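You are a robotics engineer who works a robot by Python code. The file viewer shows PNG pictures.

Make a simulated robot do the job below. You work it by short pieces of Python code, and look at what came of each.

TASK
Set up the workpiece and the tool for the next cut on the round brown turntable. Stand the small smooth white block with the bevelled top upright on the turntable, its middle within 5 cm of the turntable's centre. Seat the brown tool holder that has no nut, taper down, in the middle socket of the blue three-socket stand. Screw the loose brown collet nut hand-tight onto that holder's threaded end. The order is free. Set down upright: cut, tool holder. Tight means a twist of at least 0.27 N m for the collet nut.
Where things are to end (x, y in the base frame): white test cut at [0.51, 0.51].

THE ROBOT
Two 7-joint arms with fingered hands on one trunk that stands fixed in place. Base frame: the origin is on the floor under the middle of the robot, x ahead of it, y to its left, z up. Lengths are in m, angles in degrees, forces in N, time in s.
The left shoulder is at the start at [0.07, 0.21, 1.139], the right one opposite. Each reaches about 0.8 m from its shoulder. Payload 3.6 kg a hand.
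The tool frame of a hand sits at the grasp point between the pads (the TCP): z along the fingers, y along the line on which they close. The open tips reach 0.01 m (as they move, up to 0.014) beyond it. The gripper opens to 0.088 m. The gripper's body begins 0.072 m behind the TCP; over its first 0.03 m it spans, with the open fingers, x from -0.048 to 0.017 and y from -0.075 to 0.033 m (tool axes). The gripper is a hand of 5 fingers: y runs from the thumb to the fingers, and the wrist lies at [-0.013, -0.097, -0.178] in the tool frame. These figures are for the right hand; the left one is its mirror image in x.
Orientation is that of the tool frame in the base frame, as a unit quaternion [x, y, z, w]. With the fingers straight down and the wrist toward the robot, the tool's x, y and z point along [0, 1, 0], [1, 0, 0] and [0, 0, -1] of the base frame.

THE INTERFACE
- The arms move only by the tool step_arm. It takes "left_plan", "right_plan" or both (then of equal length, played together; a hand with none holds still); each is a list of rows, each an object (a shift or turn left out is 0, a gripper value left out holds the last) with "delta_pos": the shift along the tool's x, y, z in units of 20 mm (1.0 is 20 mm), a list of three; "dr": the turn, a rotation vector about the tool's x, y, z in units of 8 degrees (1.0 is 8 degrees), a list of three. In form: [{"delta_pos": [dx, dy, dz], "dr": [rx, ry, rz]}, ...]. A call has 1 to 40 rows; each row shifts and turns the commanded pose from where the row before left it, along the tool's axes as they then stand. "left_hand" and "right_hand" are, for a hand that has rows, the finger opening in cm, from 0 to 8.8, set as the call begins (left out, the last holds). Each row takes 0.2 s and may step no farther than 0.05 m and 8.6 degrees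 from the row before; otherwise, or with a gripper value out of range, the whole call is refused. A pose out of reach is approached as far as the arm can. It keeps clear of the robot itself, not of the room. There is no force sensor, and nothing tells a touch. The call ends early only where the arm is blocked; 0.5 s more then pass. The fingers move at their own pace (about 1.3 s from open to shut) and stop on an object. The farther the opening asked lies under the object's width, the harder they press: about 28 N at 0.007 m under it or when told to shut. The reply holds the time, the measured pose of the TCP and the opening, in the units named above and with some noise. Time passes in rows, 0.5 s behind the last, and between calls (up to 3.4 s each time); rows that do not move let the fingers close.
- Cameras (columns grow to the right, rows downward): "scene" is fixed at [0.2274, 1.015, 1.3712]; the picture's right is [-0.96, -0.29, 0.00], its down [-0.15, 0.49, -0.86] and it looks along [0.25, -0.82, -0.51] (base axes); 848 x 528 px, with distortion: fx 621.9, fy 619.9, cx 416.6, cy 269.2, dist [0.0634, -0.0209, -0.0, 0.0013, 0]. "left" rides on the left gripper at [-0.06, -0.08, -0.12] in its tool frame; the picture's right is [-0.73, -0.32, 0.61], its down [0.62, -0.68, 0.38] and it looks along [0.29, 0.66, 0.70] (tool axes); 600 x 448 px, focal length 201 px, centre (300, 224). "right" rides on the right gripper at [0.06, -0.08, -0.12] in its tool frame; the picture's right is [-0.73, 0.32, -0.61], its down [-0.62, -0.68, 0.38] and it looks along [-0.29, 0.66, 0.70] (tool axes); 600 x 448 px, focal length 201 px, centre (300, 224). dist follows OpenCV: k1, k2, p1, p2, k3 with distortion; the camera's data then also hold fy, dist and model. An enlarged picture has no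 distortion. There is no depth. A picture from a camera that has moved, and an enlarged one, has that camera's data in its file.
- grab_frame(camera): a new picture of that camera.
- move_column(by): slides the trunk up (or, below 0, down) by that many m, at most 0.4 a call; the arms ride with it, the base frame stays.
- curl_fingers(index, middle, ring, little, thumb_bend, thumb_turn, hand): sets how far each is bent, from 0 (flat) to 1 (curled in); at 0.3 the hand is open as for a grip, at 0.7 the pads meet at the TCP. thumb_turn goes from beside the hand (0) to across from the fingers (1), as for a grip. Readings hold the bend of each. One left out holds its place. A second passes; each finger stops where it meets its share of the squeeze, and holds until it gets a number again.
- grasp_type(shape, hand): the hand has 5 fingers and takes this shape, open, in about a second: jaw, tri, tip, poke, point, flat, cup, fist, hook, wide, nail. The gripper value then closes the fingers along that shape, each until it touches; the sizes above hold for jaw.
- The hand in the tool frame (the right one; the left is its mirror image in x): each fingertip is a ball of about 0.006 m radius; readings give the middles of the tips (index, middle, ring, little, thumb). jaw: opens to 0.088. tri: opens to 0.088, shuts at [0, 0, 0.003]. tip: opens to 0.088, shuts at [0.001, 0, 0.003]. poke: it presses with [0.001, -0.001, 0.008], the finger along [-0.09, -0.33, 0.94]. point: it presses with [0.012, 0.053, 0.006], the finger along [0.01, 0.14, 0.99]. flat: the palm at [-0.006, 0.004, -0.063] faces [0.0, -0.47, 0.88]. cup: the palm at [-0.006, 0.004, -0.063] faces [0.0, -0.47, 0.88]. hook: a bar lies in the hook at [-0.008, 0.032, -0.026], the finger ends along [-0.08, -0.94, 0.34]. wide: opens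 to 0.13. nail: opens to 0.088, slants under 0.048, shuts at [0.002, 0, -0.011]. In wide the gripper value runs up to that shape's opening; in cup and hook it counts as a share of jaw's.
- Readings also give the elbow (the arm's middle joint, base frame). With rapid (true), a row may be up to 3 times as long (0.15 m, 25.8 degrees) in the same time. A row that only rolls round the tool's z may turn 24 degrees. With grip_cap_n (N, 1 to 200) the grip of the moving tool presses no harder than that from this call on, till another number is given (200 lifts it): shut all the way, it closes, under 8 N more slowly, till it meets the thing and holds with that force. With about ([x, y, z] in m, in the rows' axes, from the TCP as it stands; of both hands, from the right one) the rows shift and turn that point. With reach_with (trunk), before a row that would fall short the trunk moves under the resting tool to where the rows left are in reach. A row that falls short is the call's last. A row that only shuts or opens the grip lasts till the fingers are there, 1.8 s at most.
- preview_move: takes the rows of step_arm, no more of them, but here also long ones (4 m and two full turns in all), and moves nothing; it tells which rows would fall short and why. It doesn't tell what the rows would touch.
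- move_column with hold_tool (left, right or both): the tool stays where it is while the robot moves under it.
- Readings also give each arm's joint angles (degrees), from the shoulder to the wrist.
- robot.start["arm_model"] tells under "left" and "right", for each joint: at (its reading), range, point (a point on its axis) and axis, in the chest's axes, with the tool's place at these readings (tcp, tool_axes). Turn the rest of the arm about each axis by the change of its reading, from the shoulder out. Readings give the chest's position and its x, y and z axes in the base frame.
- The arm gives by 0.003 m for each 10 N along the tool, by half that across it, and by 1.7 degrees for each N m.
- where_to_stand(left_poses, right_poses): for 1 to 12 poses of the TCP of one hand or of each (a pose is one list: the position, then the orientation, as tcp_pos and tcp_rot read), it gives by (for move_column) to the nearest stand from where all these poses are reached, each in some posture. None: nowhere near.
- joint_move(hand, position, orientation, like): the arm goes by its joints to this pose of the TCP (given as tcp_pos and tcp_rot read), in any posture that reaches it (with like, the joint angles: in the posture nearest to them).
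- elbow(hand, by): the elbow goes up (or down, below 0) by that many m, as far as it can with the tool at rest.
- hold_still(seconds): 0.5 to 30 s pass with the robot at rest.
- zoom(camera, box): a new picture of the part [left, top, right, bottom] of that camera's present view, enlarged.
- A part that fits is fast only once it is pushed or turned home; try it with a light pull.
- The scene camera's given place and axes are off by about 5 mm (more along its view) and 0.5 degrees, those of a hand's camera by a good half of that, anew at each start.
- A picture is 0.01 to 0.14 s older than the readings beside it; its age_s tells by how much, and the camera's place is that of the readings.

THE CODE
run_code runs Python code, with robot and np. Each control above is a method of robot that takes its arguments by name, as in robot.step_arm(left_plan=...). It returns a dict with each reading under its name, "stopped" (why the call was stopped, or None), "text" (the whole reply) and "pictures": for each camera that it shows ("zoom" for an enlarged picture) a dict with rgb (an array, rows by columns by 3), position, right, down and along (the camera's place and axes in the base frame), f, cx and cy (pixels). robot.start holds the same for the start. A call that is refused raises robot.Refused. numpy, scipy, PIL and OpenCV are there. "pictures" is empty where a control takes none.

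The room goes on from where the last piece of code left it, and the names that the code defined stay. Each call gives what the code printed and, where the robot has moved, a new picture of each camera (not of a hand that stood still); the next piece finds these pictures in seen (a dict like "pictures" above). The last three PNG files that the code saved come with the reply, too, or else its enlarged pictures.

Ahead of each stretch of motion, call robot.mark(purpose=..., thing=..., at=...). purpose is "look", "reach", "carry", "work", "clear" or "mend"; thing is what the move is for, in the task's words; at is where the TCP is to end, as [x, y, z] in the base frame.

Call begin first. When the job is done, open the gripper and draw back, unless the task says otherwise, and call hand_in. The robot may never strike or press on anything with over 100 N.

Request:
begin()

```text
The code runs in /workdir/runs/start0.
t: 0.0
left_tcp_pos: [0.3628, 0.4385, 1.0991]
left_tcp_rot: [0.707, 0.707, 0.0, -0.001]
left_grip_width: 0.0881
left_shape: jaw
left_bend: [0.3, 0.3, 0.3, 0.3, 0.3, 0.97]
left_fingertips: [[-0.0046, 0.0491, 0.0016], [0.0089, 0.0502, 0.003], [0.0233, 0.0494, 0.0002], [0.0364, 0.0471, -0.017], [0.0003, -0.0503, 0.0012]]
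left_joint angles: [57.3, 117.0, -40.2, 122.9, 103.5, -62.4, 15.6]
left_elbow: [-0.0225, 0.4902, 1.2232]
right_tcp_pos: [0.5682, 0.0174, 1.1286]
right_tcp_rot: [0.707, 0.707, 0.001, 0.0]
right_grip_width: 0.0877
right_shape: jaw
right_bend: [0.3, 0.3, 0.3, 0.3, 0.3, 0.97]
right_fingertips: [[0.0054, 0.0489, 0.0023], [-0.0089, 0.0507, 0.0027], [-0.0233, 0.0502, -0.0001], [-0.0357, 0.0478, -0.0162], [0.0003, -0.05, 0.0011]]
right_joint angles: [118.1, 14.4, -97.2, 84.4, -97.9, 79.8, -108.7]
right_elbow: [0.3402, -0.2591, 1.2779]
trunk travel left (down, up): [-0.675, 0.265]
chest position: [0.0021, 0.0016, 1.1387]
chest axes: [[1.0, 0.0004, -0.002], [-0.0004, 1.0, -0.0015], [0.002, 0.0015, 1.0]]
at 0 s; pictures: scene, right, left
```

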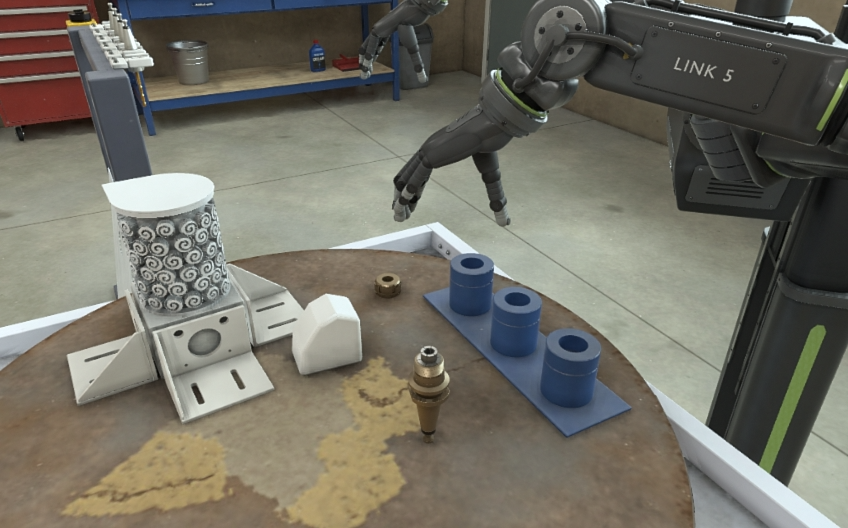

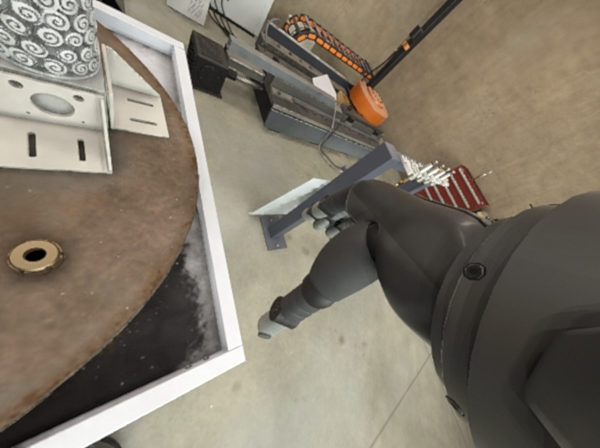

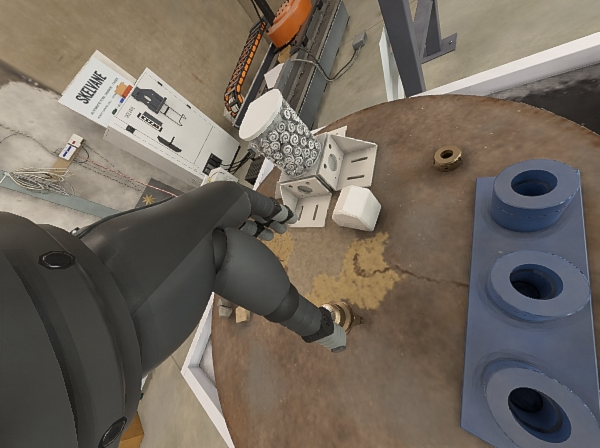

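```python
import json
s=robot.start
print(s.keys())
for k,v in s['pictures'].items():
    print(k,{a:(b if a!='rgb' else b.shape) for a,b in v.items()})
print(json.dumps(s['arm_model'],default=str))
from PIL import Image
z=robot.zoom(camera='scene',box=[370,320,500,460])
print({a:(b if a!='rgb' else b.shape) for a,b in z['pictures']['zoom'].items()})
Z1=z['pictures']['zoom']
Z2=robot.zoom(camera='scene',box=[270,250,430,390])['pictures']['zoom']
Z3=robot.zoom(camera='scene',box=[410,230,650,450])['pictures']['zoom']
```

```text
dict_keys(['stopped', 'text', 't', 'left_tcp_pos', 'left_tcp_rot', 'left_grip_width', 'left_shape', 'left_bend', 'left_fingertips', 'left_joint angles', 'left_elbow', 'right_tcp_pos', 'right_tcp_rot', 'right_grip_width', 'right_shape', 'right_bend', 'right_fingertips', 'right_joint angles', 'right_elbow', 'trunk travel left (down, up)', 'chest position', 'chest axes', 'pictures', 'arm_model'])
scene {'position': array([0.2274, 1.015 , 1.3712]), 'right': array([-0.9582, -0.2861,  0.    ]), 'down': array([-0.1457,  0.4881, -0.8606]), 'along': array([ 0.2462, -0.8246, -0.5094]), 'f': 621.9, 'cx': 416.6, 'cy': 269.2, 'fy': 619.9, 'dist': array([ 0.0634, -0.0209, -0.    ,  0.0013,  0.    ]), 'model': 'radial', 'age_s': 0.093, 'rgb': (528, 848, 3)}
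right {'position': array([0.4874, 0.0771, 1.2489]), 'right': array([ 0.3226, -0.7265,  0.6067]), 'down': array([-0.6814, -0.6232, -0.3838]), 'along': array([ 0.657 , -0.2896, -0.6961]), 'f': 200.9, 'cx': 300.0, 'cy': 224.0, 'age_s': 0.12, 'rgb': (448, 600, 3)}
left {'position': array([0.2829, 0.3788, 1.2181]), 'right': array([-0.3231, -0.7254, -0.6079]), 'down': array([-0.6797,  0.6247, -0.3843]), 'along': array([ 0.6585,  0.289 , -0.6948]), 'f': 200.9, 'cx': 300.0, 'cy': 224.0, 'age_s': 0.106, 'rgb': (448, 600, 3)}
{"left": {"at": [57.27, 117.0, -40.24, 122.95, 103.49, -62.39, 15.58], "range": [[-66.0, 170.0], [-23.0, 147.0], [-147.0, 147.0], [2.0, 144.0], [-164.0, 164.0], [-81.0, 81.0], [-172.0, 172.0]], "point": [[0.0677, 0.1406, 0.0005], [0.0677, 0.2085, 0.0006], [0.0325, 0.2905, 0.0233], [-0.0235, 0.4903, 0.0858], [0.0708, 0.4944, 0.1107], [0.261, 0.4471, 0.1395], [0.2942, 0.4472, 0.0957]], "axis": [[0.0, -1.0, -0.0015], [0.539, -0.0013, 0.8423], [0.3824, -0.8906, -0.2461], [0.2247, 0.348, -0.9102], [-0.9601, 0.2387, -0.1457], [-0.2144, -0.9628, -0.1647], [-0.6041, -0.0018, 0.7969]], "slides": [false, false, false, false, false, false, false], "tcp": [0.3584, 0.4349, -0.0381], "tool_axes": [[0.0003, 1.0, 0.0025], [1.0, -0.0003, 0.0029], [0.0029, 0.0025, -1.0]]}, "right": {"at": [118.09, 14.41, -97.15, 84.38, -97.87, 79.8, -108.73], "range": [[-66.0, 170.0], [-23.0, 147.0], [-147.0, 147.0], [2.0, 144.0], [-164.0, 164.0], [-81.0, 81.0], [-172.0, 172.0]], "point": [[0.0677, -0.1441, 0.0001], [0.0677, -0.212, 0.0], [0.1463, -0.235, 0.042], [0.3376, -0.2606, 0.1405], [0.395, -0.1838, 0.1587], [0.466, 0.0008, 0.1692], [0.4993, 0.0009, 0.1254]], "axis": [[0.0, -1.0, -0.0015], [0.4726, 0.0014, -0.8813], [0.8536, -0.2496, 0.4573], [-0.4416, 0.1192, 0.8893], [0.3587, 0.9319,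 0.0532], [-0.7542, 0.323, -0.5717], [0.6048, 0.0027, -0.7964]], "slides": [false, false, false, false, false, false, false], "tcp": [0.5636, 0.014, -0.0082], "tool_axes": [[0.0, 1.0, 0.0034], [1.0, 0.0, 0.0038], [0.0038, 0.0034, -1.0]]}}
{'position': array([0.2274, 1.015 , 1.3712]), 'right': array([-0.9582, -0.2861,  0.    ]), 'down': array([-0.1457,  0.4881, -0.8606]), 'along': array([ 0.2462, -0.8246, -0.5094]), 'f': 2350.1, 'cx': 354.8, 'cy': -192.3, 'age_s': 0.093, 'rgb': (527, 848, 3)}
at 0 s; pictures: 002_zoom.png, 003_zoom.png, 004_zoom.png
```

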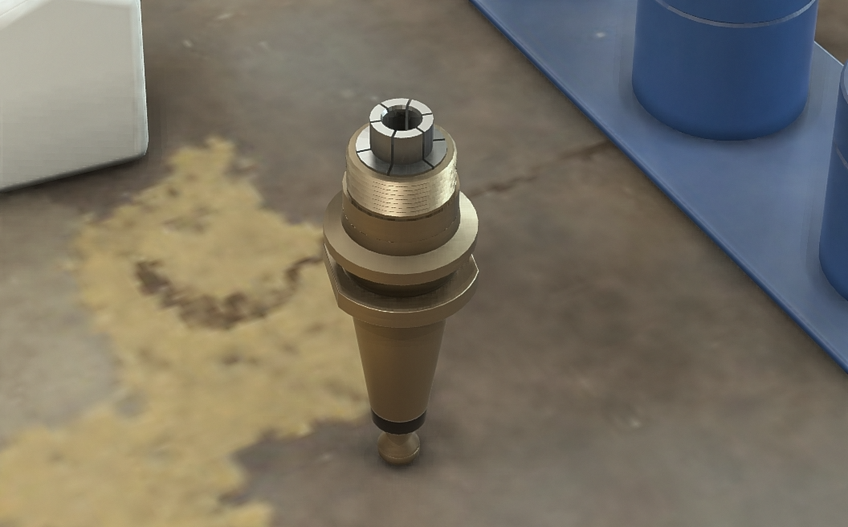

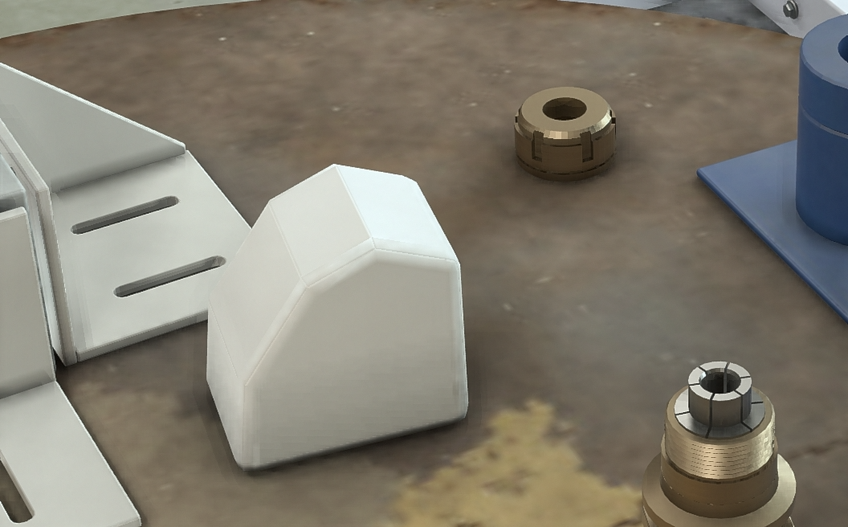

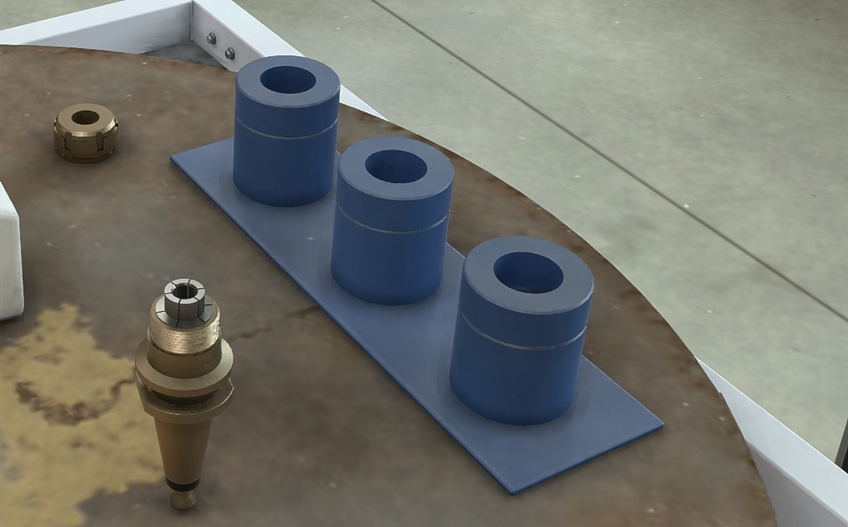

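```python
import cv2
from scipy.spatial.transform import Rotation as Rot
def ray(p,u,v):
    fy=p.get('fy',p['f'])
    if 'dist' in p and p['dist'] is not None:
        K=np.array([[p['f'],0,p['cx']],[0,fy,p['cy']],[0,0,1]])
        x,y=cv2.undistortPoints(np.array([[[u,v]]],float),K,np.array(p['dist'],float))[0,0]
    else:
        x=(u-p['cx'])/p['f'];y=(v-p['cy'])/fy
    d=np.array(p['along'])+x*np.array(p['right'])+y*np.array(p['down'])
    return np.array(p['position']),d/np.linalg.norm(d)
def onz(p,u,v,z):
    o,d=ray(p,u,v);return o+d*(z-o[2])/d[2]
def tri(*obs):
    A=np.zeros((3,3));b=np.zeros(3);rs=[]
    for p,u,v in obs:
        o,d=ray(p,u,v);M=np.eye(3)-np.outer(d,d);A+=M;b+=M@o;rs.append((o,M))
    X=np.linalg.solve(A,b)
    return X,[round(float(np.linalg.norm(M@(X-o))),4) for o,M in rs]
def proj(p,X):
    X=np.atleast_2d(X)-np.array(p['position'])
    c=np.stack([X@p['right'],X@p['down'],X@p['along']],1)
    x=c[:,0]/c[:,2];y=c[:,1]/c[:,2]
    if 'dist' in p and p['dist'] is not None:
        k1,k2,p1,p2,k3=p['dist'];r2=x*x+y*y;f=1+k1*r2+k2*r2**2+k3*r2**3
        x,y=x*f+2*p1*x*y+p2*(r2+2*x*x),y*f+p1*(r2+2*y*y)+2*p2*x*y
    return np.stack([x*p['f']+p['cx'],y*p.get('fy',p['f'])+p['cy']],1)
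np.set_printoptions(precision=4,suppress=True)
P0=s['pictures']
def zm(cam,box): return robot.zoom(camera=cam,box=box)['pictures']['zoom']
L1=zm('left',[290,270,410,360])
L2=zm('left',[310,130,480,257])
L3=zm('left',[420,150,600,448])
```

```text
at 0 s; pictures: 005_zoom.png, 006_zoom.png, 007_zoom.png
```

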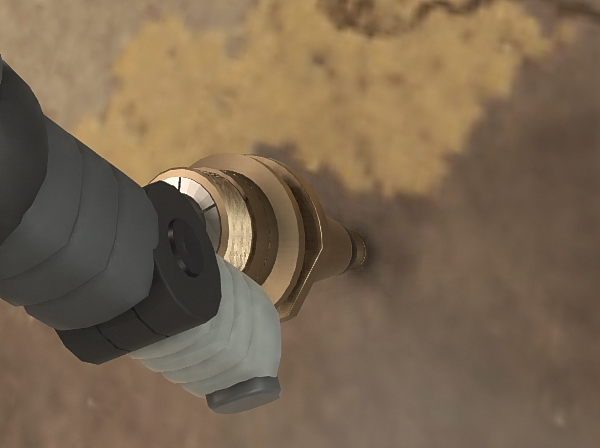

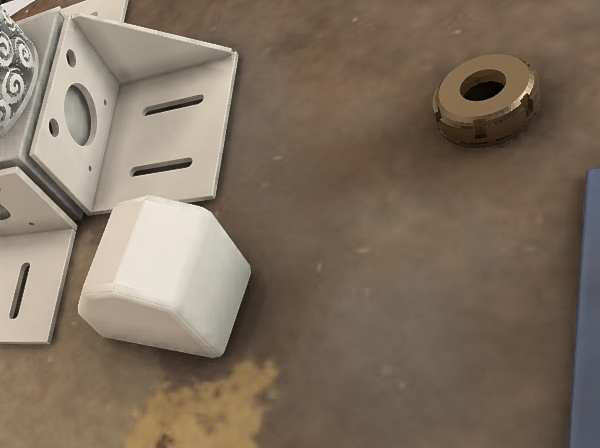

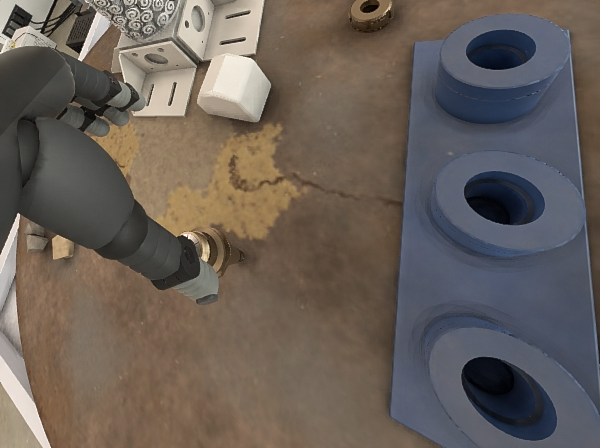

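```python
R1=zm('right',[0,220,100,295])
L4=zm('left',[400,120,500,195])
Z4=zm('scene',[340,255,440,317])
for q in (R1,L4,Z4,L1,L2,L3,Z1,Z2,Z3): print({a:(b if a!='rgb' else b.shape) for a,b in q.items() if a in('f','cx','cy','rgb')})
```

```text
{'f': 1199.8, 'cx': 1792.0, 'cy': 23.9, 'rgb': (448, 600, 3)}
{'f': 1199.8, 'cx': -596.0, 'cy': 621.2, 'rgb': (448, 600, 3)}
{'f': 5267.6, 'cx': 649.1, 'cy': 120.8, 'rgb': (527, 848, 3)}
{'f': 999.8, 'cx': 51.1, 'cy': -229.0, 'rgb': (448, 600, 3)}
{'f': 708.5, 'cx': -35.1, 'cy': 331.6, 'rgb': (448, 600, 3)}
{'f': 302.0, 'cx': 149.0, 'cy': 111.2, 'rgb': (448, 600, 3)}
{'f': 2350.1, 'cx': 354.8, 'cy': -192.3, 'rgb': (527, 848, 3)}
{'f': 2336.3, 'cx': 673.4, 'cy': 72.3, 'rgb': (527, 848, 3)}
{'f': 1491.0, 'cx': 154.9, 'cy': 94.1, 'rgb': (527, 848, 3)}
at 0 s; pictures: 008_zoom.png, 009_zoom.png, 010_zoom.png
```

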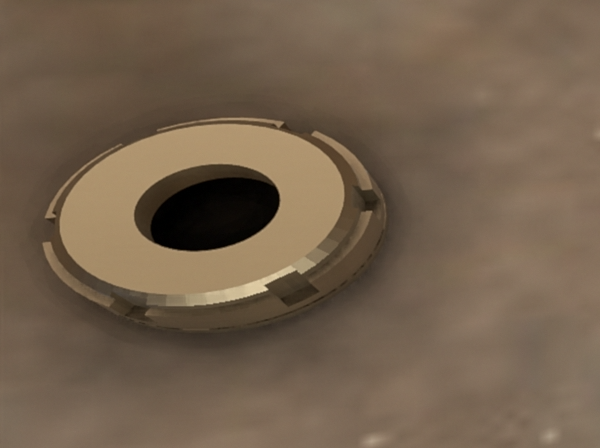

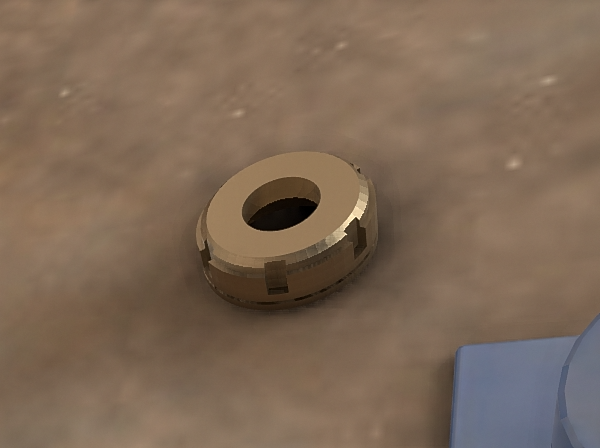

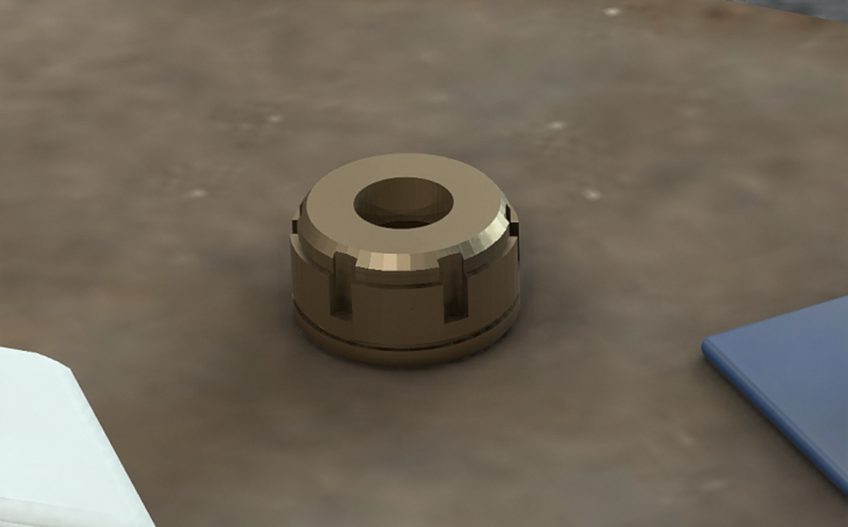

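```python
print('nut top',tri((R1,207,207),(L4,282,204),(Z4,403.5,202.5)))
print(' R-L',tri((R1,207,207),(L4,282,204)),' L-S',tri((L4,282,204),(Z4,403.5,202.5)),'R-S',tri((R1,207,207),(Z4,403.5,202.5)))
print('stand corner',tri((L4,457,349),(Z4,704,345)))
print('speck',tri((L4,514,163),(Z4,592,195)),tri((L4,549,80),(Z4,556,125)),tri((L4,238,114),(Z4,198,193)),tri((L4,341,45),(Z4,275,119)))
print('sock far',tri((L3,501,49),(Z3,288,79)))
print('sock mid',tri((L3,504,198),(Z3,395,167)))
print('sock near',tri((L3,510,406),(Z3,528,273)))
print('stud',tri((L1,358,252),(Z1,399,449)))
print('block peak', tri((L2,150,197),(Z2,336,164)),tri((L2,115,287),(Z2,374,240)))
print('block corner', tri((L2,219,357),(Z2,467,416)))
```

```text
nut top (array([0.5166, 0.2187, 0.8573]), [0.0039, 0.0043, 0.005])
 R-L (array([0.517 , 0.218 , 0.8637]), [0.0022, 0.0022])  L-S (array([0.5183, 0.2128, 0.8517]), [0.0036, 0.0036]) R-S (array([0.516 , 0.2215, 0.8552]), [0.0036, 0.0036])
stand corner (array([0.459 , 0.2132, 0.8301]), [0.0034, 0.0034])
speck (array([0.4972, 0.1612, 0.8265]), [0.0036, 0.0036]) (array([0.5124, 0.1366, 0.8263]), [0.0036, 0.0036]) (array([0.5717, 0.1852, 0.829 ]), [0.0041, 0.0041]) (array([0.5677, 0.1521, 0.8281]), [0.0043, 0.0043])
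sock far (array([0.3807, 0.2168, 0.9044]), [0.002, 0.002])
sock mid (array([0.2995, 0.2997, 0.9054]), [0.0005, 0.0005])
sock near (array([0.2175, 0.3844, 0.9105]), [0.0016, 0.0016])
stud (array([0.3652, 0.5111, 0.8332]), [0.0015, 0.0015])
block peak (array([0.5489, 0.3719, 0.917 ]), [0.0039, 0.0039]) (array([0.5158, 0.4149, 0.9183]), [0.0035, 0.0035])
block corner (array([0.4923, 0.4   , 0.8357]), [0.0039, 0.0039])
at 0 s; pictures: none, as the robot has not moved
```

```python
A=zm('left',[180,150,280,225])
B=zm('left',[190,270,290,345])
C=zm('scene',[460,270,570,370])
```

```text
at 0 s; pictures: 011_zoom.png, 012_zoom.png, 013_zoom.png
```

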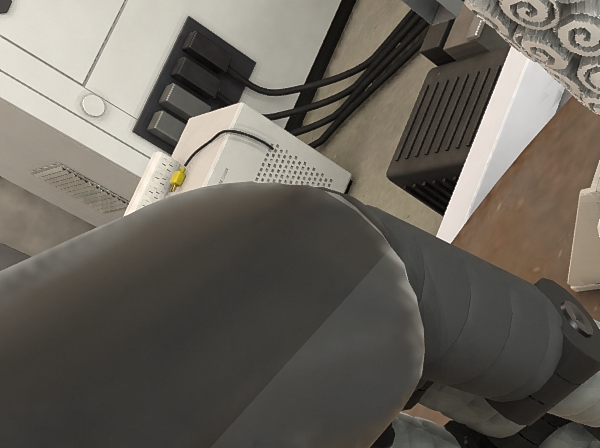

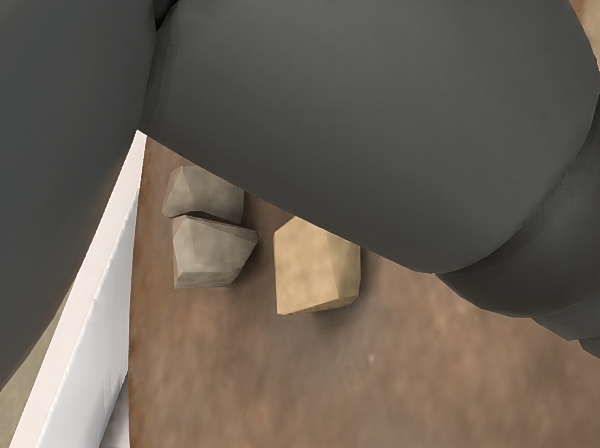

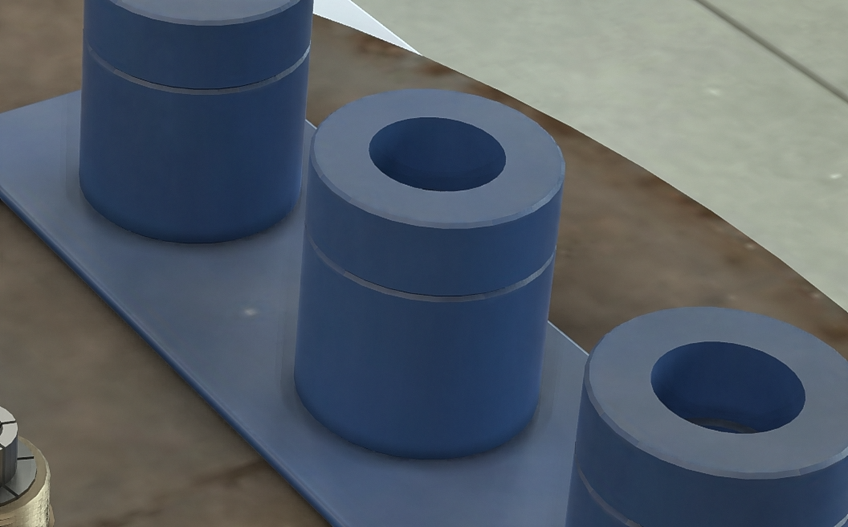

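```python
def T(r,h): return np.array(r[h+'_tcp_pos']),Rot.from_quat(r[h+'_tcp_rot'])
def tips(r,h):
    p,R=T(r,h);return p+R.apply(np.array(r[h+'_fingertips']))
from PIL import ImageDraw
def show(p,pts,name,col=(255,0,0),r=3,lines=None):
    im=Image.fromarray(p['rgb']).convert('RGB');d=ImageDraw.Draw(im)
    for u,v in proj(p,pts): d.ellipse([u-r,v-r,u+r,v+r],outline=col)
    im.save(name)
H1=zm('scene',[380,160,520,240]);H2=zm('scene',[340,20,450,95])
show(H1,tips(s,'left'),'a.png');show(H2,tips(s,'right'),'b.png')
print(proj(H1,tips(s,'left')),proj(H2,tips(s,'right')))
rim=[(P0['scene'],u,v) for u,v in [(20,357),(100,308),(240,259),(330,249),(420,252),(600,340),(650,395),(680,450),(692,510)]]+[(P0['left'],u,v) for u,v in [(440,95),(520,103),(590,135),(213,320),(216,390),(232,440)]]+[(P0['right'],u,v) for u,v in [(196,190),(170,275),(100,352),(20,420),(150,70)]]
Q=np.array([onz(p,u,v,0.83) for p,u,v in rim])
A_=np.c_[2*Q[:,:2],np.ones(len(Q))];c=np.linalg.lstsq(A_,(Q[:,:2]**2).sum(1),rcond=None)[0]
print(c[:2],np.sqrt(c[2]+c[0]**2+c[1]**2),np.linalg.norm(Q[:,:2]-c[:2],axis=1))
```

```text
[[162.1317 258.0829]
 [132.8327 295.4507]
 [111.1739 315.0466]
 [ 98.0853 253.7582]
 [716.9498 336.2391]] [[195.1533 355.805 ]
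 [209.6812 343.4525]
 [232.5287 318.216 ]
 [257.55   238.5323]
 [607.1441 375.1611]]
[0.5136 0.5182] 0.43398907523667013 [0.4239 0.4254 0.4296 0.4289 0.4394 0.4237 0.4286 0.4327 0.4317 0.443
 0.4427 0.4361 0.4348 0.4424 0.436  0.4305 0.439  0.4344 0.4347 0.4415]
at 0 s; pictures: a.png, b.png
```

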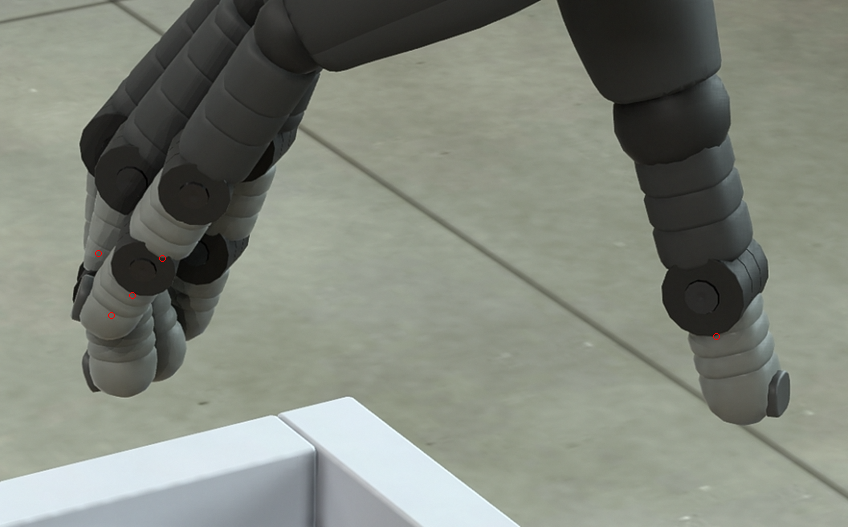

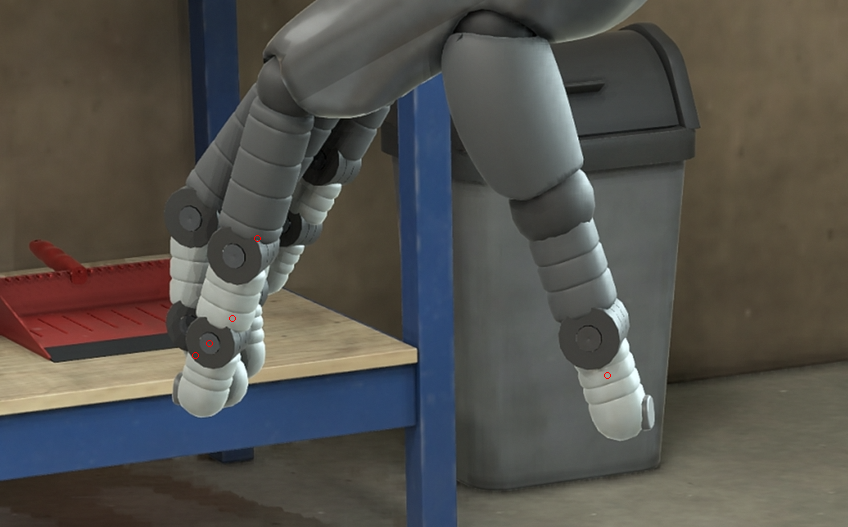

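```python
L5=zm('left',[480,150,600,240])
L6=zm('left',[475,240,600,334])
L7=zm('left',[460,340,600,445])
```

```text
at 0 s; pictures: 016_zoom.png, 017_zoom.png, 018_zoom.png
```

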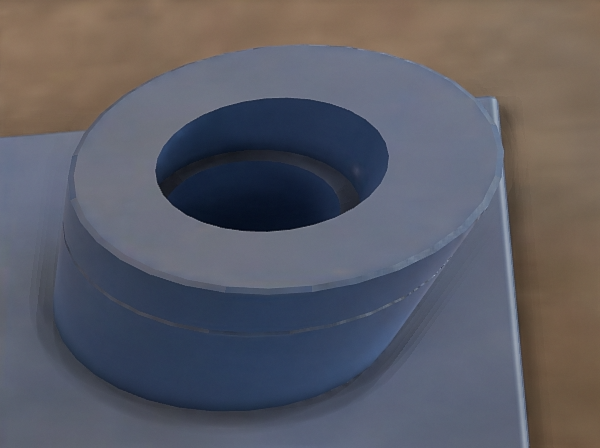

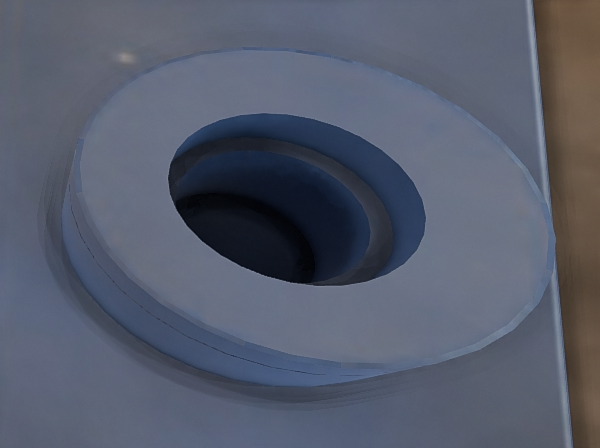

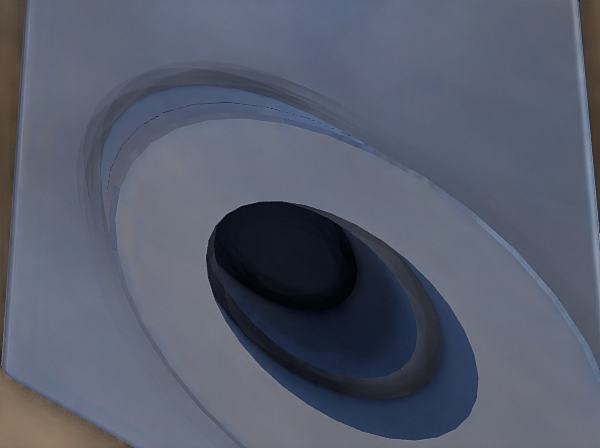

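```python
L8=zm('left',[285,130,395,235])
R2=zm('right',[0,50,190,192])
Z5=zm('scene',[150,270,370,430])
```

```text
at 0 s; pictures: 019_zoom.png, 020_zoom.png, 021_zoom.png
```

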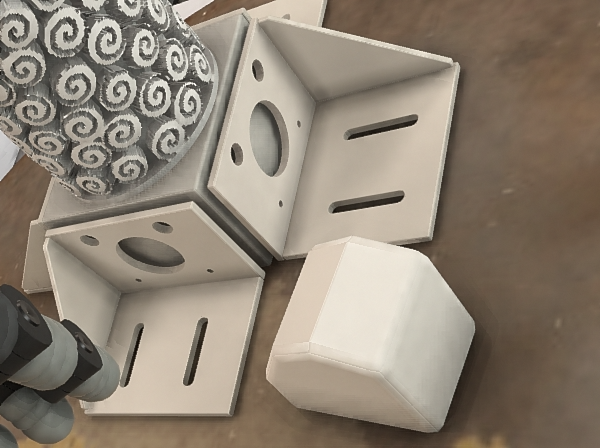

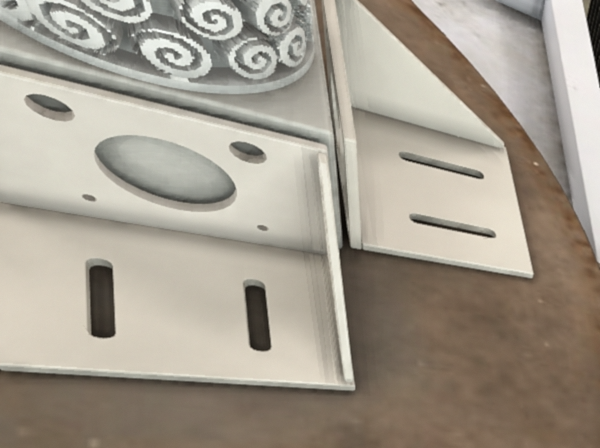

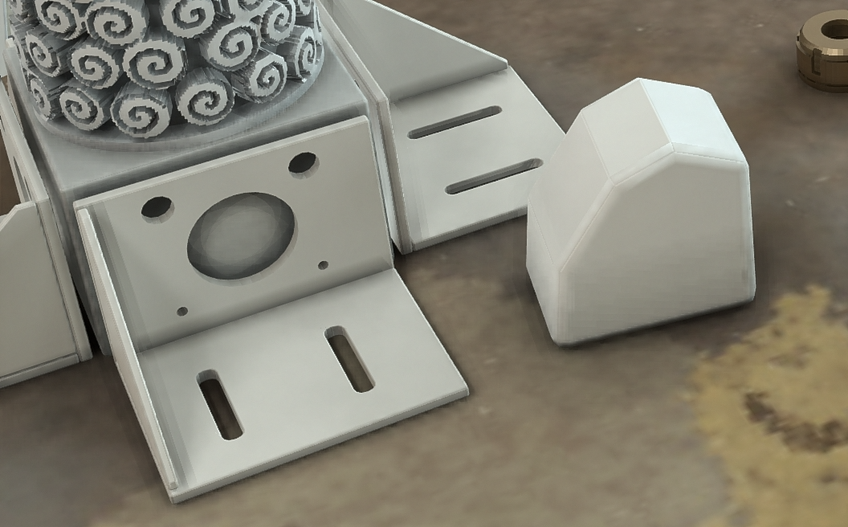

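```python
from scipy.optimize import least_squares
from scipy.ndimage import map_coordinates,gaussian_filter
for q in (Z1,Z2,Z3,Z4,Z5,C,H1,H2,P0['scene']): q['cam']='scene'
for q in (L1,L2,L3,L4,L5,L6,L7,L8,P0['left']): q['cam']='left'
for q in (R1,R2,P0['right']): q['cam']='right'
_zm=zm
def zm(cam,box):
    q=robot.zoom(camera=cam,box=box)['pictures']['zoom'];q['cam']=cam;return q
CAL={'scene':np.zeros(6),'left':np.zeros(6),'right':np.zeros(6)}
def cor(p,c=None):
    c=CAL[p['cam']] if c is None else c
    M=np.stack([p['right'],p['down'],p['along']],1)
    U,_,V=np.linalg.svd(M);M=U@V
    M2=M@Rot.from_rotvec(c[3:]).as_matrix()
    q=dict(p);q['position']=p['position']+M@c[:3];q['right'],q['down'],q['along']=M2.T
    return q
PTS={'nut':[(R1,207,207),(L4,282,204),(Z4,403.5,202.5)],
'corner':[(L4,457,349),(Z4,704,345)],
's1':[(L4,514,163),(Z4,592,195)],'s2':[(L4,549,80),(Z4,556,125)],'s3':[(L4,238,114),(Z4,198,193)],'s4':[(L4,341,45),(Z4,275,119)],
'a1':[(L8,382,127),(R2,258,315),(Z5,455,122)],'a2':[(L8,367,202),(R2,101,298),(Z5,494,176)],
'a3':[(L8,299,124),(R2,263,228)],'a4':[(L8,281,204),(R2,89,198)],'a5':[(L8,258,70),(R2,248,152)],'a6':[(L8,237,154),(R2,50,107)],
'b1':[(L8,209,270),(Z5,323,265)],'b2':[(L8,138,280),(Z5,182,311)],'b3':[(L8,163,227),(Z5,302,162)],'b4':[(L8,90,240),(Z5,157,207)],
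'b5':[(L8,196,351),(Z5,350,359)],'b6':[(L8,132,355),(Z5,220,404)],'sp':[(L6,126,57),(C,250,312)]}
KNOWN=[(H1,tips(s,'left')[4],735,390),(H1,tips(s,'left')[2],122,362),(H1,tips(s,'left')[3],112,307),(H2,tips(s,'right')[4],615,414),(H2,tips(s,'right')[0],203,392)]
CIRC={'far':[(L5,[(156,174),(272,98),(388,157),(268,231)]),(Z3,[(260,80),(288,66),(316,79),(288,93)])],
'mid':[(L6,[(168,176),(262,113),(426,217),(333,286)]),(C,[(369,151),(436,117),(506,158),(440,191)])],
'near':[(L7,[(207,258),(270,201),(479,385),(415,440)]),(C,[(651,379),(715,341),(805,395),(740,433)])]}
def BA(verbose=True):
    names=list(PTS);cn=list(CIRC)
    x0=[np.concatenate([CAL[k] for k in('scene','left','right')])]
    for n in names: x0.append(tri(*[(cor(p),u,v) for p,u,v in PTS[n]])[0])
    for n in cn:
        X=tri(*[(cor(p),*np.mean(e,0)) for p,e in CIRC[n]])[0]
        p,e=CIRC[n][0];x0.append(np.r_[X,np.linalg.norm(onz(cor(p),*e[0],X[2])-X)])
    x0=np.concatenate(x0)
    def f(x):
        c={'scene':x[:6],'left':x[6:12],'right':x[12:18]};cache={}
        def g(p):
            if id(p) not in cache: cache[id(p)]=cor(p,c[p['cam']])
            return cache[id(p)]
        r=[x[:3]/0.005,x[3:6]/0.009,x[6:9]/0.003,x[9:12]/0.005,x[12:15]/0.003,x[15:18]/0.005]
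        i=18
        for n in names:
            X=x[i:i+3];i+=3
            for p,u,v in PTS[n]:
                sg=np.hypot(1.2,0.0008*p['f']) 
                r.append((proj(g(p),X)[0]-[u,v])/sg)
        for n in cn:
            X=x[i:i+3];rad=x[i+3];i+=4
            for p,e in CIRC[n]:
                r.append(np.array([(np.linalg.norm(onz(g(p),u,v,X[2])-X)-rad) for u,v in e])/0.0004/np.sqrt(len(e)/4))
        for p,X,u,v in KNOWN:
            r.append((proj(g(p),X)[0]-[u,v])/(0.0012*p['f']/np.linalg.norm(X-p['position'])))
        return np.concatenate(r)
    o=least_squares(f,x0,loss='soft_l1');x=o.x
    cov=np.linalg.inv(o.jac.T@o.jac);sd=np.sqrt(np.diag(cov))
    CAL.update({'scene':x[:6],'left':x[6:12],'right':x[12:18]})
    out={};i=18
    for n in names: out[n]=x[i:i+3];(verbose and print(n,x[i:i+3],sd[i:i+3]));i+=3
    for n in cn: out[n]=x[i:i+4];print(n,x[i:i+4],sd[i:i+4]);i+=4
    print(CAL,'rms',np.sqrt(np.mean(o.fun**2)),'max',np.abs(o.fun).max())
    return out
G=BA()
```

```text
nut [0.5154 0.2193 0.8641] [0.0016 0.0026 0.0023]
corner [0.457  0.2206 0.8446] [0.0017 0.0028 0.0027]
s1 [0.4939 0.1706 0.8415] [0.0019 0.0032 0.0029]
s2 [0.5085 0.147  0.8414] [0.0021 0.0034 0.003 ]
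s3 [0.5676 0.1923 0.8418] [0.0022 0.0031 0.0028]
s4 [0.5634 0.1607 0.8416] [0.0023 0.0033 0.0029]
a1 [0.6696 0.3193 0.846 ] [0.0023 0.0025 0.0026]
a2 [0.6322 0.3531 0.846 ] [0.0022 0.0024 0.0026]
a3 [0.706  0.3512 0.8581] [0.0027 0.0025 0.0028]
a4 [0.6639 0.3888 0.8581] [0.0025 0.0025 0.0028]
a5 [0.7058 0.3509 0.908 ] [0.0026 0.0025 0.0025]
a6 [0.6641 0.3886 0.9079] [0.0024 0.0024 0.0025]
b1 [0.6607 0.4453 0.8595] [0.0024 0.0024 0.0027]
b2 [0.6983 0.4872 0.8593] [0.0026 0.0024 0.0027]
b3 [0.6613 0.4445 0.9087] [0.0023 0.0024 0.0025]
b4 [0.6988 0.4864 0.9088] [0.0025 0.0024 0.0025]
b5 [0.6294 0.481  0.8466] [0.0023 0.0024 0.0027]
b6 [0.6628 0.5187 0.8469] [0.0024 0.0024 0.0027]
sp [0.3506 0.2845 0.8458] [0.0015 0.0025 0.0025]
far [0.38   0.2269 0.9195 0.0171] [0.0013 0.0026 0.002  0.0002]
mid [0.3018 0.3049 0.9196 0.0172] [0.0014 0.0024 0.0019 0.0002]
near [0.2235 0.3828 0.9196 0.0172] [0.0016 0.0023 0.0019 0.0002]
{'scene': array([-0.002 , -0.007 ,  0.0028,  0.0025, -0.0005,  0.0015]), 'left': array([-0.0001, -0.0004,  0.0025, -0.0026, -0.0004, -0.0011]), 'right': array([ 0.0005,  0.0017, -0.0027, -0.0015, -0.0011,  0.0001])} rms 0.3196941253961897 max 1.3983127766881804
at 0 s; pictures: none, as the robot has not moved
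```

```python
ZT=0.841
Z6=zm('scene',[390,335,470,410])
Z7=zm('scene',[395,390,465,450])
L9=zm('left',[315,290,375,335])
print('stud',tri((cor(L1),358,252),(cor(Z1),399,449)))
```

```text
stud (array([0.3664, 0.5085, 0.8426]), [0.0009, 0.0009])
at 0 s; pictures: 022_zoom.png, 023_zoom.png, 024_zoom.png
```

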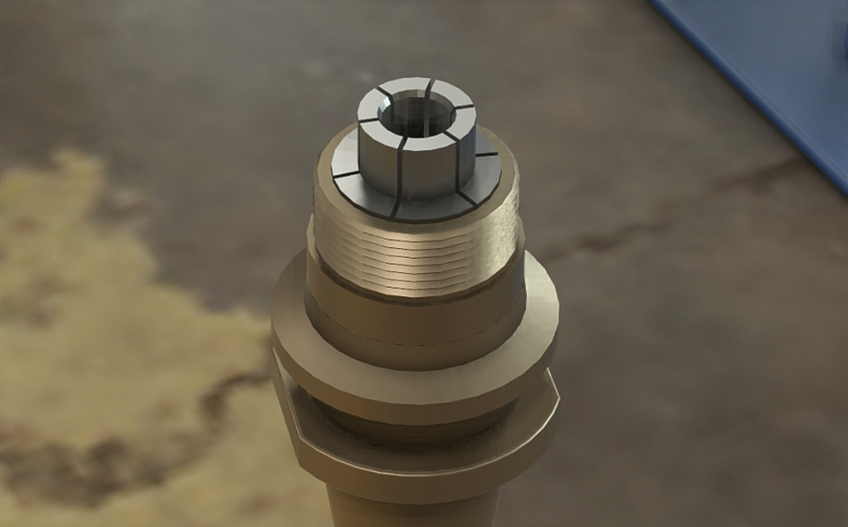

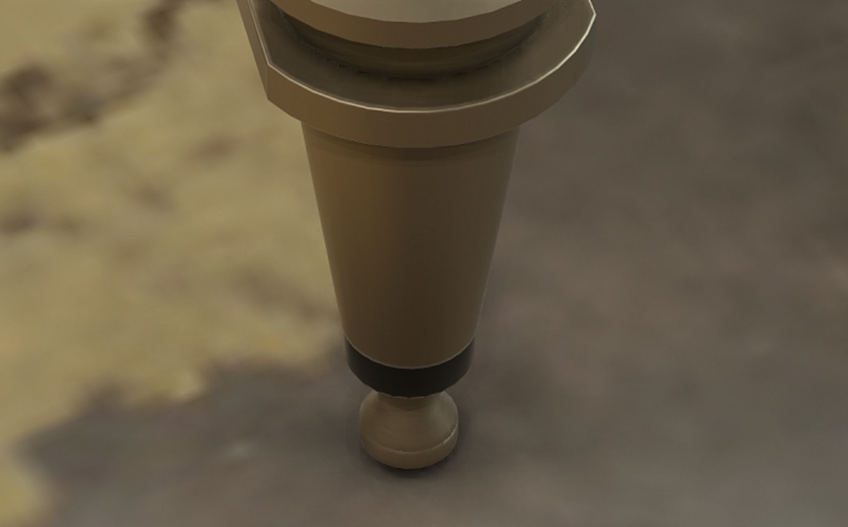

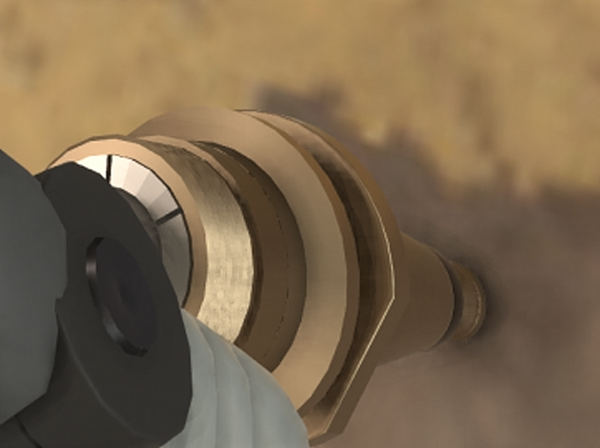

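```python
HC={'collet_top':[(Z6,[(357,116),(417,77),(476,113),(417,151)])],
'collet_ring':[(Z6,[(332,172),(417,223),(501,168),(392,220),(476,207)]),(L9,[(109,155),(181,211),(191,250)])],
'flange_top':[(Z6,[(271,312),(417,404),(560,310),(330,384),(510,378)]),(L9,[(346,270),(318,182),(270,126),(330,355)])],
'flange_lo_top':[(Z6,[(302,439),(417,475),(559,398),(500,455)]),(L9,[(394,296),(385,225),(345,160)])],
'body_base':[(Z6,[(305,300),(417,371),(526,298),(360,360),(480,357)]),(L9,[(306,270),(285,195),(285,350)])],
'taper_end':[(Z7,[(346,338),(410,368),(474,338),(375,360),(445,361)]),(L9,[(454,295),(445,265),(440,338)])],
'stud':[(Z7,[(360,427),(409,455),(458,427)])],
'thread_bot':[(Z6,[(314,238),(417,297),(520,235),(360,285)]),(L9,[(254,275),(240,205),(243,335)])]}
z0=dict(collet_top=.975,collet_ring=.965,flange_top=.935,flange_lo_top=.92,body_base=.935,taper_end=.865,stud=.845,thread_bot=.95)
nm=list(HC)
def f(x):
    r=[]
    for i,n in enumerate(nm):
        for p,e in HC[n]:
            q=cor(p)
            r+= [np.linalg.norm(onz(q,u,v,x[2+2*i])[:2]-x[:2])-x[3+2*i] for u,v in e]
    return np.array(r)*1000
o=least_squares(f,np.r_[.366,.508,np.ravel([[z0[n],.015] for n in nm])])
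print(o.x[:2],np.abs(o.fun).max())
for i,n in enumerate(nm): print(n,o.x[2+2*i:4+2*i], round(o.x[2+2*i]-ZT,4))
HX=o.x[:2].copy()
zf=o.x[2+2*nm.index('flange_lo_top')]
print('flat corners',[onz(cor(Z6),u,v,zf)[:2]-HX for u,v in [(302,439),(559,398),(548,368),(273,348)]],onz(cor(L9),394,296,zf)[:2]-HX)
print('block')
for a,b in [((150,197),(336,164)),((115,287),(374,240)),((219,357),(467,416))]: print(tri((cor(L2),*a),(cor(Z2),*b)))
print([onz(cor(Z2),u,v,ZT+.002) for u,v in [(245,468),(467,416),(207,378)]],[onz(cor(L8),u,v,ZT+.002) for u,v in [(438,431),(475,327),(298,408)]])
for a,b in [((352,238),(639,78)),((308,345),(673,144)),((382,375),(745,165)),((428,257),(711,94)),((274,352),(612,183))]: print(tri((cor(L8),*a),(cor(Z5),*b)))
# nut
q=cor(Z4)
print('nut', [np.linalg.norm(onz(q,u,v,0.8641)-G['nut']) for u,v in [(354,203),(453,203),(307,203),(502,203)]], 230/q['f']*np.dot(G['nut']-q['position'],q['along']))
```

```text
[0.3672 0.5096] 0.5835074797190358
collet_top [0.9709 0.0089] 0.1299
collet_ring [0.9605 0.0126] 0.1195
flange_top [0.9339 0.022 ] 0.0929
flange_lo_top [0.9206 0.023 ] 0.0796
body_base [0.9357 0.0169] 0.0947
taper_end [0.8642 0.0088] 0.0232
stud [0.8465 0.0066] 0.0055
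thread_bot [0.949  0.0159] 0.108
flat corners [array([0.0123, 0.0195]), array([-0.0229, -0.0005]), array([-0.0196, -0.0067]), array([0.0227, 0.001 ])] [-0.0129 -0.0192]
block
(array([0.5469, 0.373 , 0.9255]), [0.0003, 0.0003])
(array([0.5143, 0.4149, 0.9266]), [0.0005, 0.0005])
(array([0.491 , 0.4005, 0.8461]), [0.0004, 0.0004])
[array([0.5561, 0.4461, 0.843 ]), array([0.492 , 0.3972, 0.843 ]), array([0.5917, 0.4038, 0.843 ])] [array([0.4931, 0.4   , 0.843 ]), array([0.526 , 0.3564, 0.843 ]), array([0.5533, 0.4492, 0.843 ])]
(array([0.5472, 0.3733, 0.9255]), [0.0002, 0.0002])
(array([0.5147, 0.4152, 0.9275]), [0.0002, 0.0002])
(array([0.4914, 0.3998, 0.9114]), [0.0004, 0.0004])
(array([0.5241, 0.3551, 0.9108]), [0.0001, 0.0001])
(array([0.5339, 0.4308, 0.9156]), [0.0002, 0.0002])
nut [np.float64(0.009224073197697268), np.float64(0.009268836605198767), np.float64(0.0179907767377491), np.float64(0.018407183753654063)] 0.04289862576144098
at 0 s; pictures: none, as the robot has not moved
```

```python
AM=s['arm_model']
CH0=np.array(s['chest position']);CHA=np.array(s['chest axes']).T
def fk(h,q,dz=0,allp=False):
    m=AM[h];R=np.eye(3);t=np.zeros(3);P=[];Ax=[]
    for i in range(7):
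        a=np.array(m['axis'][i]);a=a/np.linalg.norm(a);p=np.array(m['point'][i])
        P.append(R@p+t);Ax.append(R@a)
        th=np.radians(q[i]-m['at'][i]);K=np.array([[0,-a[2],a[1]],[a[2],0,-a[0]],[-a[1],a[0],0]])
        Ri=np.eye(3)+np.sin(th)*K+(1-np.cos(th))*K@K
        t=R@(p-Ri@p)+t;R=R@Ri
    o=CH0+[0,0,dz]
    pos=CHA@(R@np.array(m['tcp'])+t)+o;Rt=CHA@R@np.array(m['tool_axes']).T
    if allp: return pos,Rt,np.array(P)@CHA.T+o,np.array(Ax)@CHA.T
    return pos,Rt
def ik(h,pos,R,q0,dz=0,it=60,mg=3):
    lo,hi=np.array(AM[h]['range']).T;lo=lo+mg;hi=hi-mg;q=np.clip(np.array(q0,float),lo,hi)
    for k in range(it):
        p,Rt,P,Ax=fk(h,q,dz,True)
        e=np.r_[pos-p,0.2*Rot.from_matrix(R@Rt.T).as_rotvec()]
        if np.linalg.norm(e)<3e-4: return q,True
        J=np.r_[np.cross(Ax,p-P).T,0.2*Ax.T]
        act=np.ones(7)
        for _ in range(3):
            Ja=J*act;d=np.degrees(Ja.T@np.linalg.solve(Ja@Ja.T+1e-4*np.eye(6),e))
            bad=((q<=lo+1e-6)&(d<0))|((q>=hi-1e-6)&(d>0))
            if not bad.any():break
            act[bad]=0
        d*=min(1,15/np.abs(d).max());q=np.clip(q+d,lo,hi)
    return q,False
def Rdown(yaw): # fingers down, tool y at azimuth yaw
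    c,sn=np.cos(np.radians(yaw)),np.sin(np.radians(yaw))
    y=np.array([c,sn,0]);z=np.array([0,0,-1.]);return np.stack([np.cross(y,z),y,z],1)
print(fk('left',s['left_joint angles'])[0],fk('right',s['right_joint angles'])[0])
SOCK=G['mid'][:3].copy()
for h in('left','right'):
  for dz in(-0.15,0,0.13,0.26):
    out=[]
    y0=0 if h=='left' else 60
    q1,ok=ik(h,np.r_[SOCK[:2],0.97],Rdown(y0),s[h+'_joint angles'],dz,200)
    if not ok: print(h,dz,'no');continue
    for sg in(1,-1):
        q=q1.copy();y=y0
        while abs(y-y0)<360:
            q2,ok=ik(h,np.r_[SOCK[:2],0.97],Rdown(y+sg*10),q,dz)
            if not ok or np.abs(q2-q).max()>45:break
            q=q2;y+=sg*10
        out.append((y,q.round()))
    print(h,dz,q1.round(),out)
```

```text
[0.3604 0.4368 1.0997] [0.5657 0.0157 1.1291]
left -0.15 no
left 0 no
left 0.13 no
left 0.26 [  57.   82. -121.  130.  -14.  -49.  103.] [(30, array([  54.,   73., -117.,  133.,   -3.,  -76.,  124.])), (-40, array([  69.,   87., -126.,  121.,    7.,  -11.,   52.]))]
right -0.15 no
right 0 no
right 0.13 no
right 0.26 no
at 0 s; pictures: none, as the robot has not moved
```

```python
import time
rng=np.random.default_rng(0)
def sols(h,pos,R,dz,n=12):
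    lo,hi=np.array(AM[h]['range']).T;out=[]
    for i in range(n):
        q,ok=ik(h,pos,R,lo+(hi-lo)*rng.random(7),dz,50)
        if ok: out.append(q)
    return out
t0=time.time()
for h in('left','right'):
  for dz in(0,0.13,0.26):
    row=''
    for y in range(-180,180,20):
        so=sols(h,np.r_[SOCK[:2],0.97],Rdown(y),dz,8)
        row+=f'{y}:{len(so)} '
    print(h,dz,row,round(time.time()-t0))
```

```text
code12:28: RuntimeWarning: divide by zero encountered in scalar divide
  d*=min(1,15/np.abs(d).max());q=np.clip(q+d,lo,hi)
left 0 -180:1 -160:3 -140:5 -120:5 -100:1 -80:3 -60:4 -40:0 -20:0 0:0 20:0 40:0 60:0 80:0 100:0 120:0 140:0 160:0  4
left 0.13 -180:1 -160:5 -140:7 -120:6 -100:6 -80:8 -60:1 -40:7 -20:0 0:0 20:0 40:0 60:0 80:0 100:0 120:0 140:3 160:3  8
left 0.26 -180:2 -160:4 -140:3 -120:5 -100:2 -80:3 -60:3 -40:5 -20:2 0:6 20:3 40:0 60:1 80:0 100:0 120:0 140:4 160:1  12
right 0 -180:0 -160:0 -140:0 -120:0 -100:0 -80:0 -60:0 -40:0 -20:0 0:0 20:0 40:0 60:0 80:0 100:2 120:0 140:0 160:0  16
right 0.13 -180:0 -160:0 -140:0 -120:0 -100:0 -80:0 -60:0 -40:0 -20:0 0:0 20:0 40:0 60:0 80:2 100:1 120:0 140:0 160:0  20
right 0.26 -180:0 -160:0 -140:0 -120:0 -100:0 -80:0 -60:0 -40:0 -20:0 0:0 20:0 40:0 60:0 80:4 100:0 120:0 140:0 160:0  25
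at 0 s; pictures: none, as the robot has not moved
```

```python
import warnings;warnings.filterwarnings('ignore')
def Rside(az,pitch=0,roll=0): # right hand: tool z at azimuth az, pitched down, x up
    a,p=np.radians([az,pitch]);z=np.array([np.cos(a)*np.cos(p),np.sin(a)*np.cos(p),-np.sin(p)])
    y=np.array([np.sin(a),-np.cos(a),0]);M=np.stack([np.cross(y,z),y,z],1)
    return M@Rot.from_rotvec([0,0,np.radians(roll)]).as_matrix()
for dz in(0,0.08,0.15,0.22):
    print('dz',dz)
    for name,pos in[('block',[.537,.398,.891]),('place',[.506,.506,.891]),('holder',[.367,.51,.947]),('above',[.302,.305,1.05]),('nut',[.515,.219,.853])]:
        print('  ',name,[y for y in range(-160,41,20) if sols('left',np.array(pos),Rdown(y),dz,5)])
    print('   right',[(az,pt) for az in(45,60,75,90,105) for pt in(0,15,30) if sols('right',np.r_[SOCK[:2],0.935],Rside(az,pt),dz,5)])
```

```text
dz 0
   block [-80, -60, -40, -20, 0, 20, 40]
   place [-60, -40, -20, 0, 20, 40]
   holder [-80, -60, -40, -20, 0, 20, 40]
   above [-120, -100, -80, -60]
   nut [-120, -100, -80, -60, -40, -20, 0, 20]
   right [(60, 0), (75, 15), (75, 30), (90, 0), (90, 15), (90, 30), (105, 0), (105, 15)]
dz 0.08
   block [-80, -60, -40, -20, 0, 20, 40]
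   place [-60, -40, -20, 0, 20, 40]
   holder [-160, -100, -80, -60, -40, -20, 0, 20, 40]
   above [-160, -140, -120, -100, -80, -60]
   nut [-140, -120, -100, -80, -60, -40, -20, 0, 20]
   right [(60, 0), (60, 15), (75, 0), (75, 15), (75, 30), (90, 0), (90, 15), (90, 30), (105, 0), (105, 15), (105, 30)]
dz 0.15
   block [-80, -60, -40, -20, 0, 20, 40]
   place [-40, -20, 0, 20, 40]
   holder [-160, -100, -80, -60, -40, -20, 0, 20, 40]
   above [-160, -140, -120, -100, -80, -60]
   nut [-120, -100, -80, -60, -40, 0, 20, 40]
   right [(60, 0), (60, 15), (60, 30), (75, 0), (75, 15), (75, 30), (90, 0), (90, 15), (90, 30), (105, 0), (105, 15), (105, 30)]
dz 0.22
   block [-60, -40, -20, 0, 20, 40]
   place [-40, -20, 0, 20, 40]
   holder [-160, -100, -80, -60, -40, -20, 0, 20, 40]
   above [-160, -140, -120, -100, -80, -60, -40]
   nut [-100, -80, -60, -40, -20, 0, 20, 40]
   right [(75, 0), (75, 30), (90, 0), (90, 30), (105, 0), (105, 15), (105, 30)]
at 0 s; pictures: none, as the robot has not moved
```

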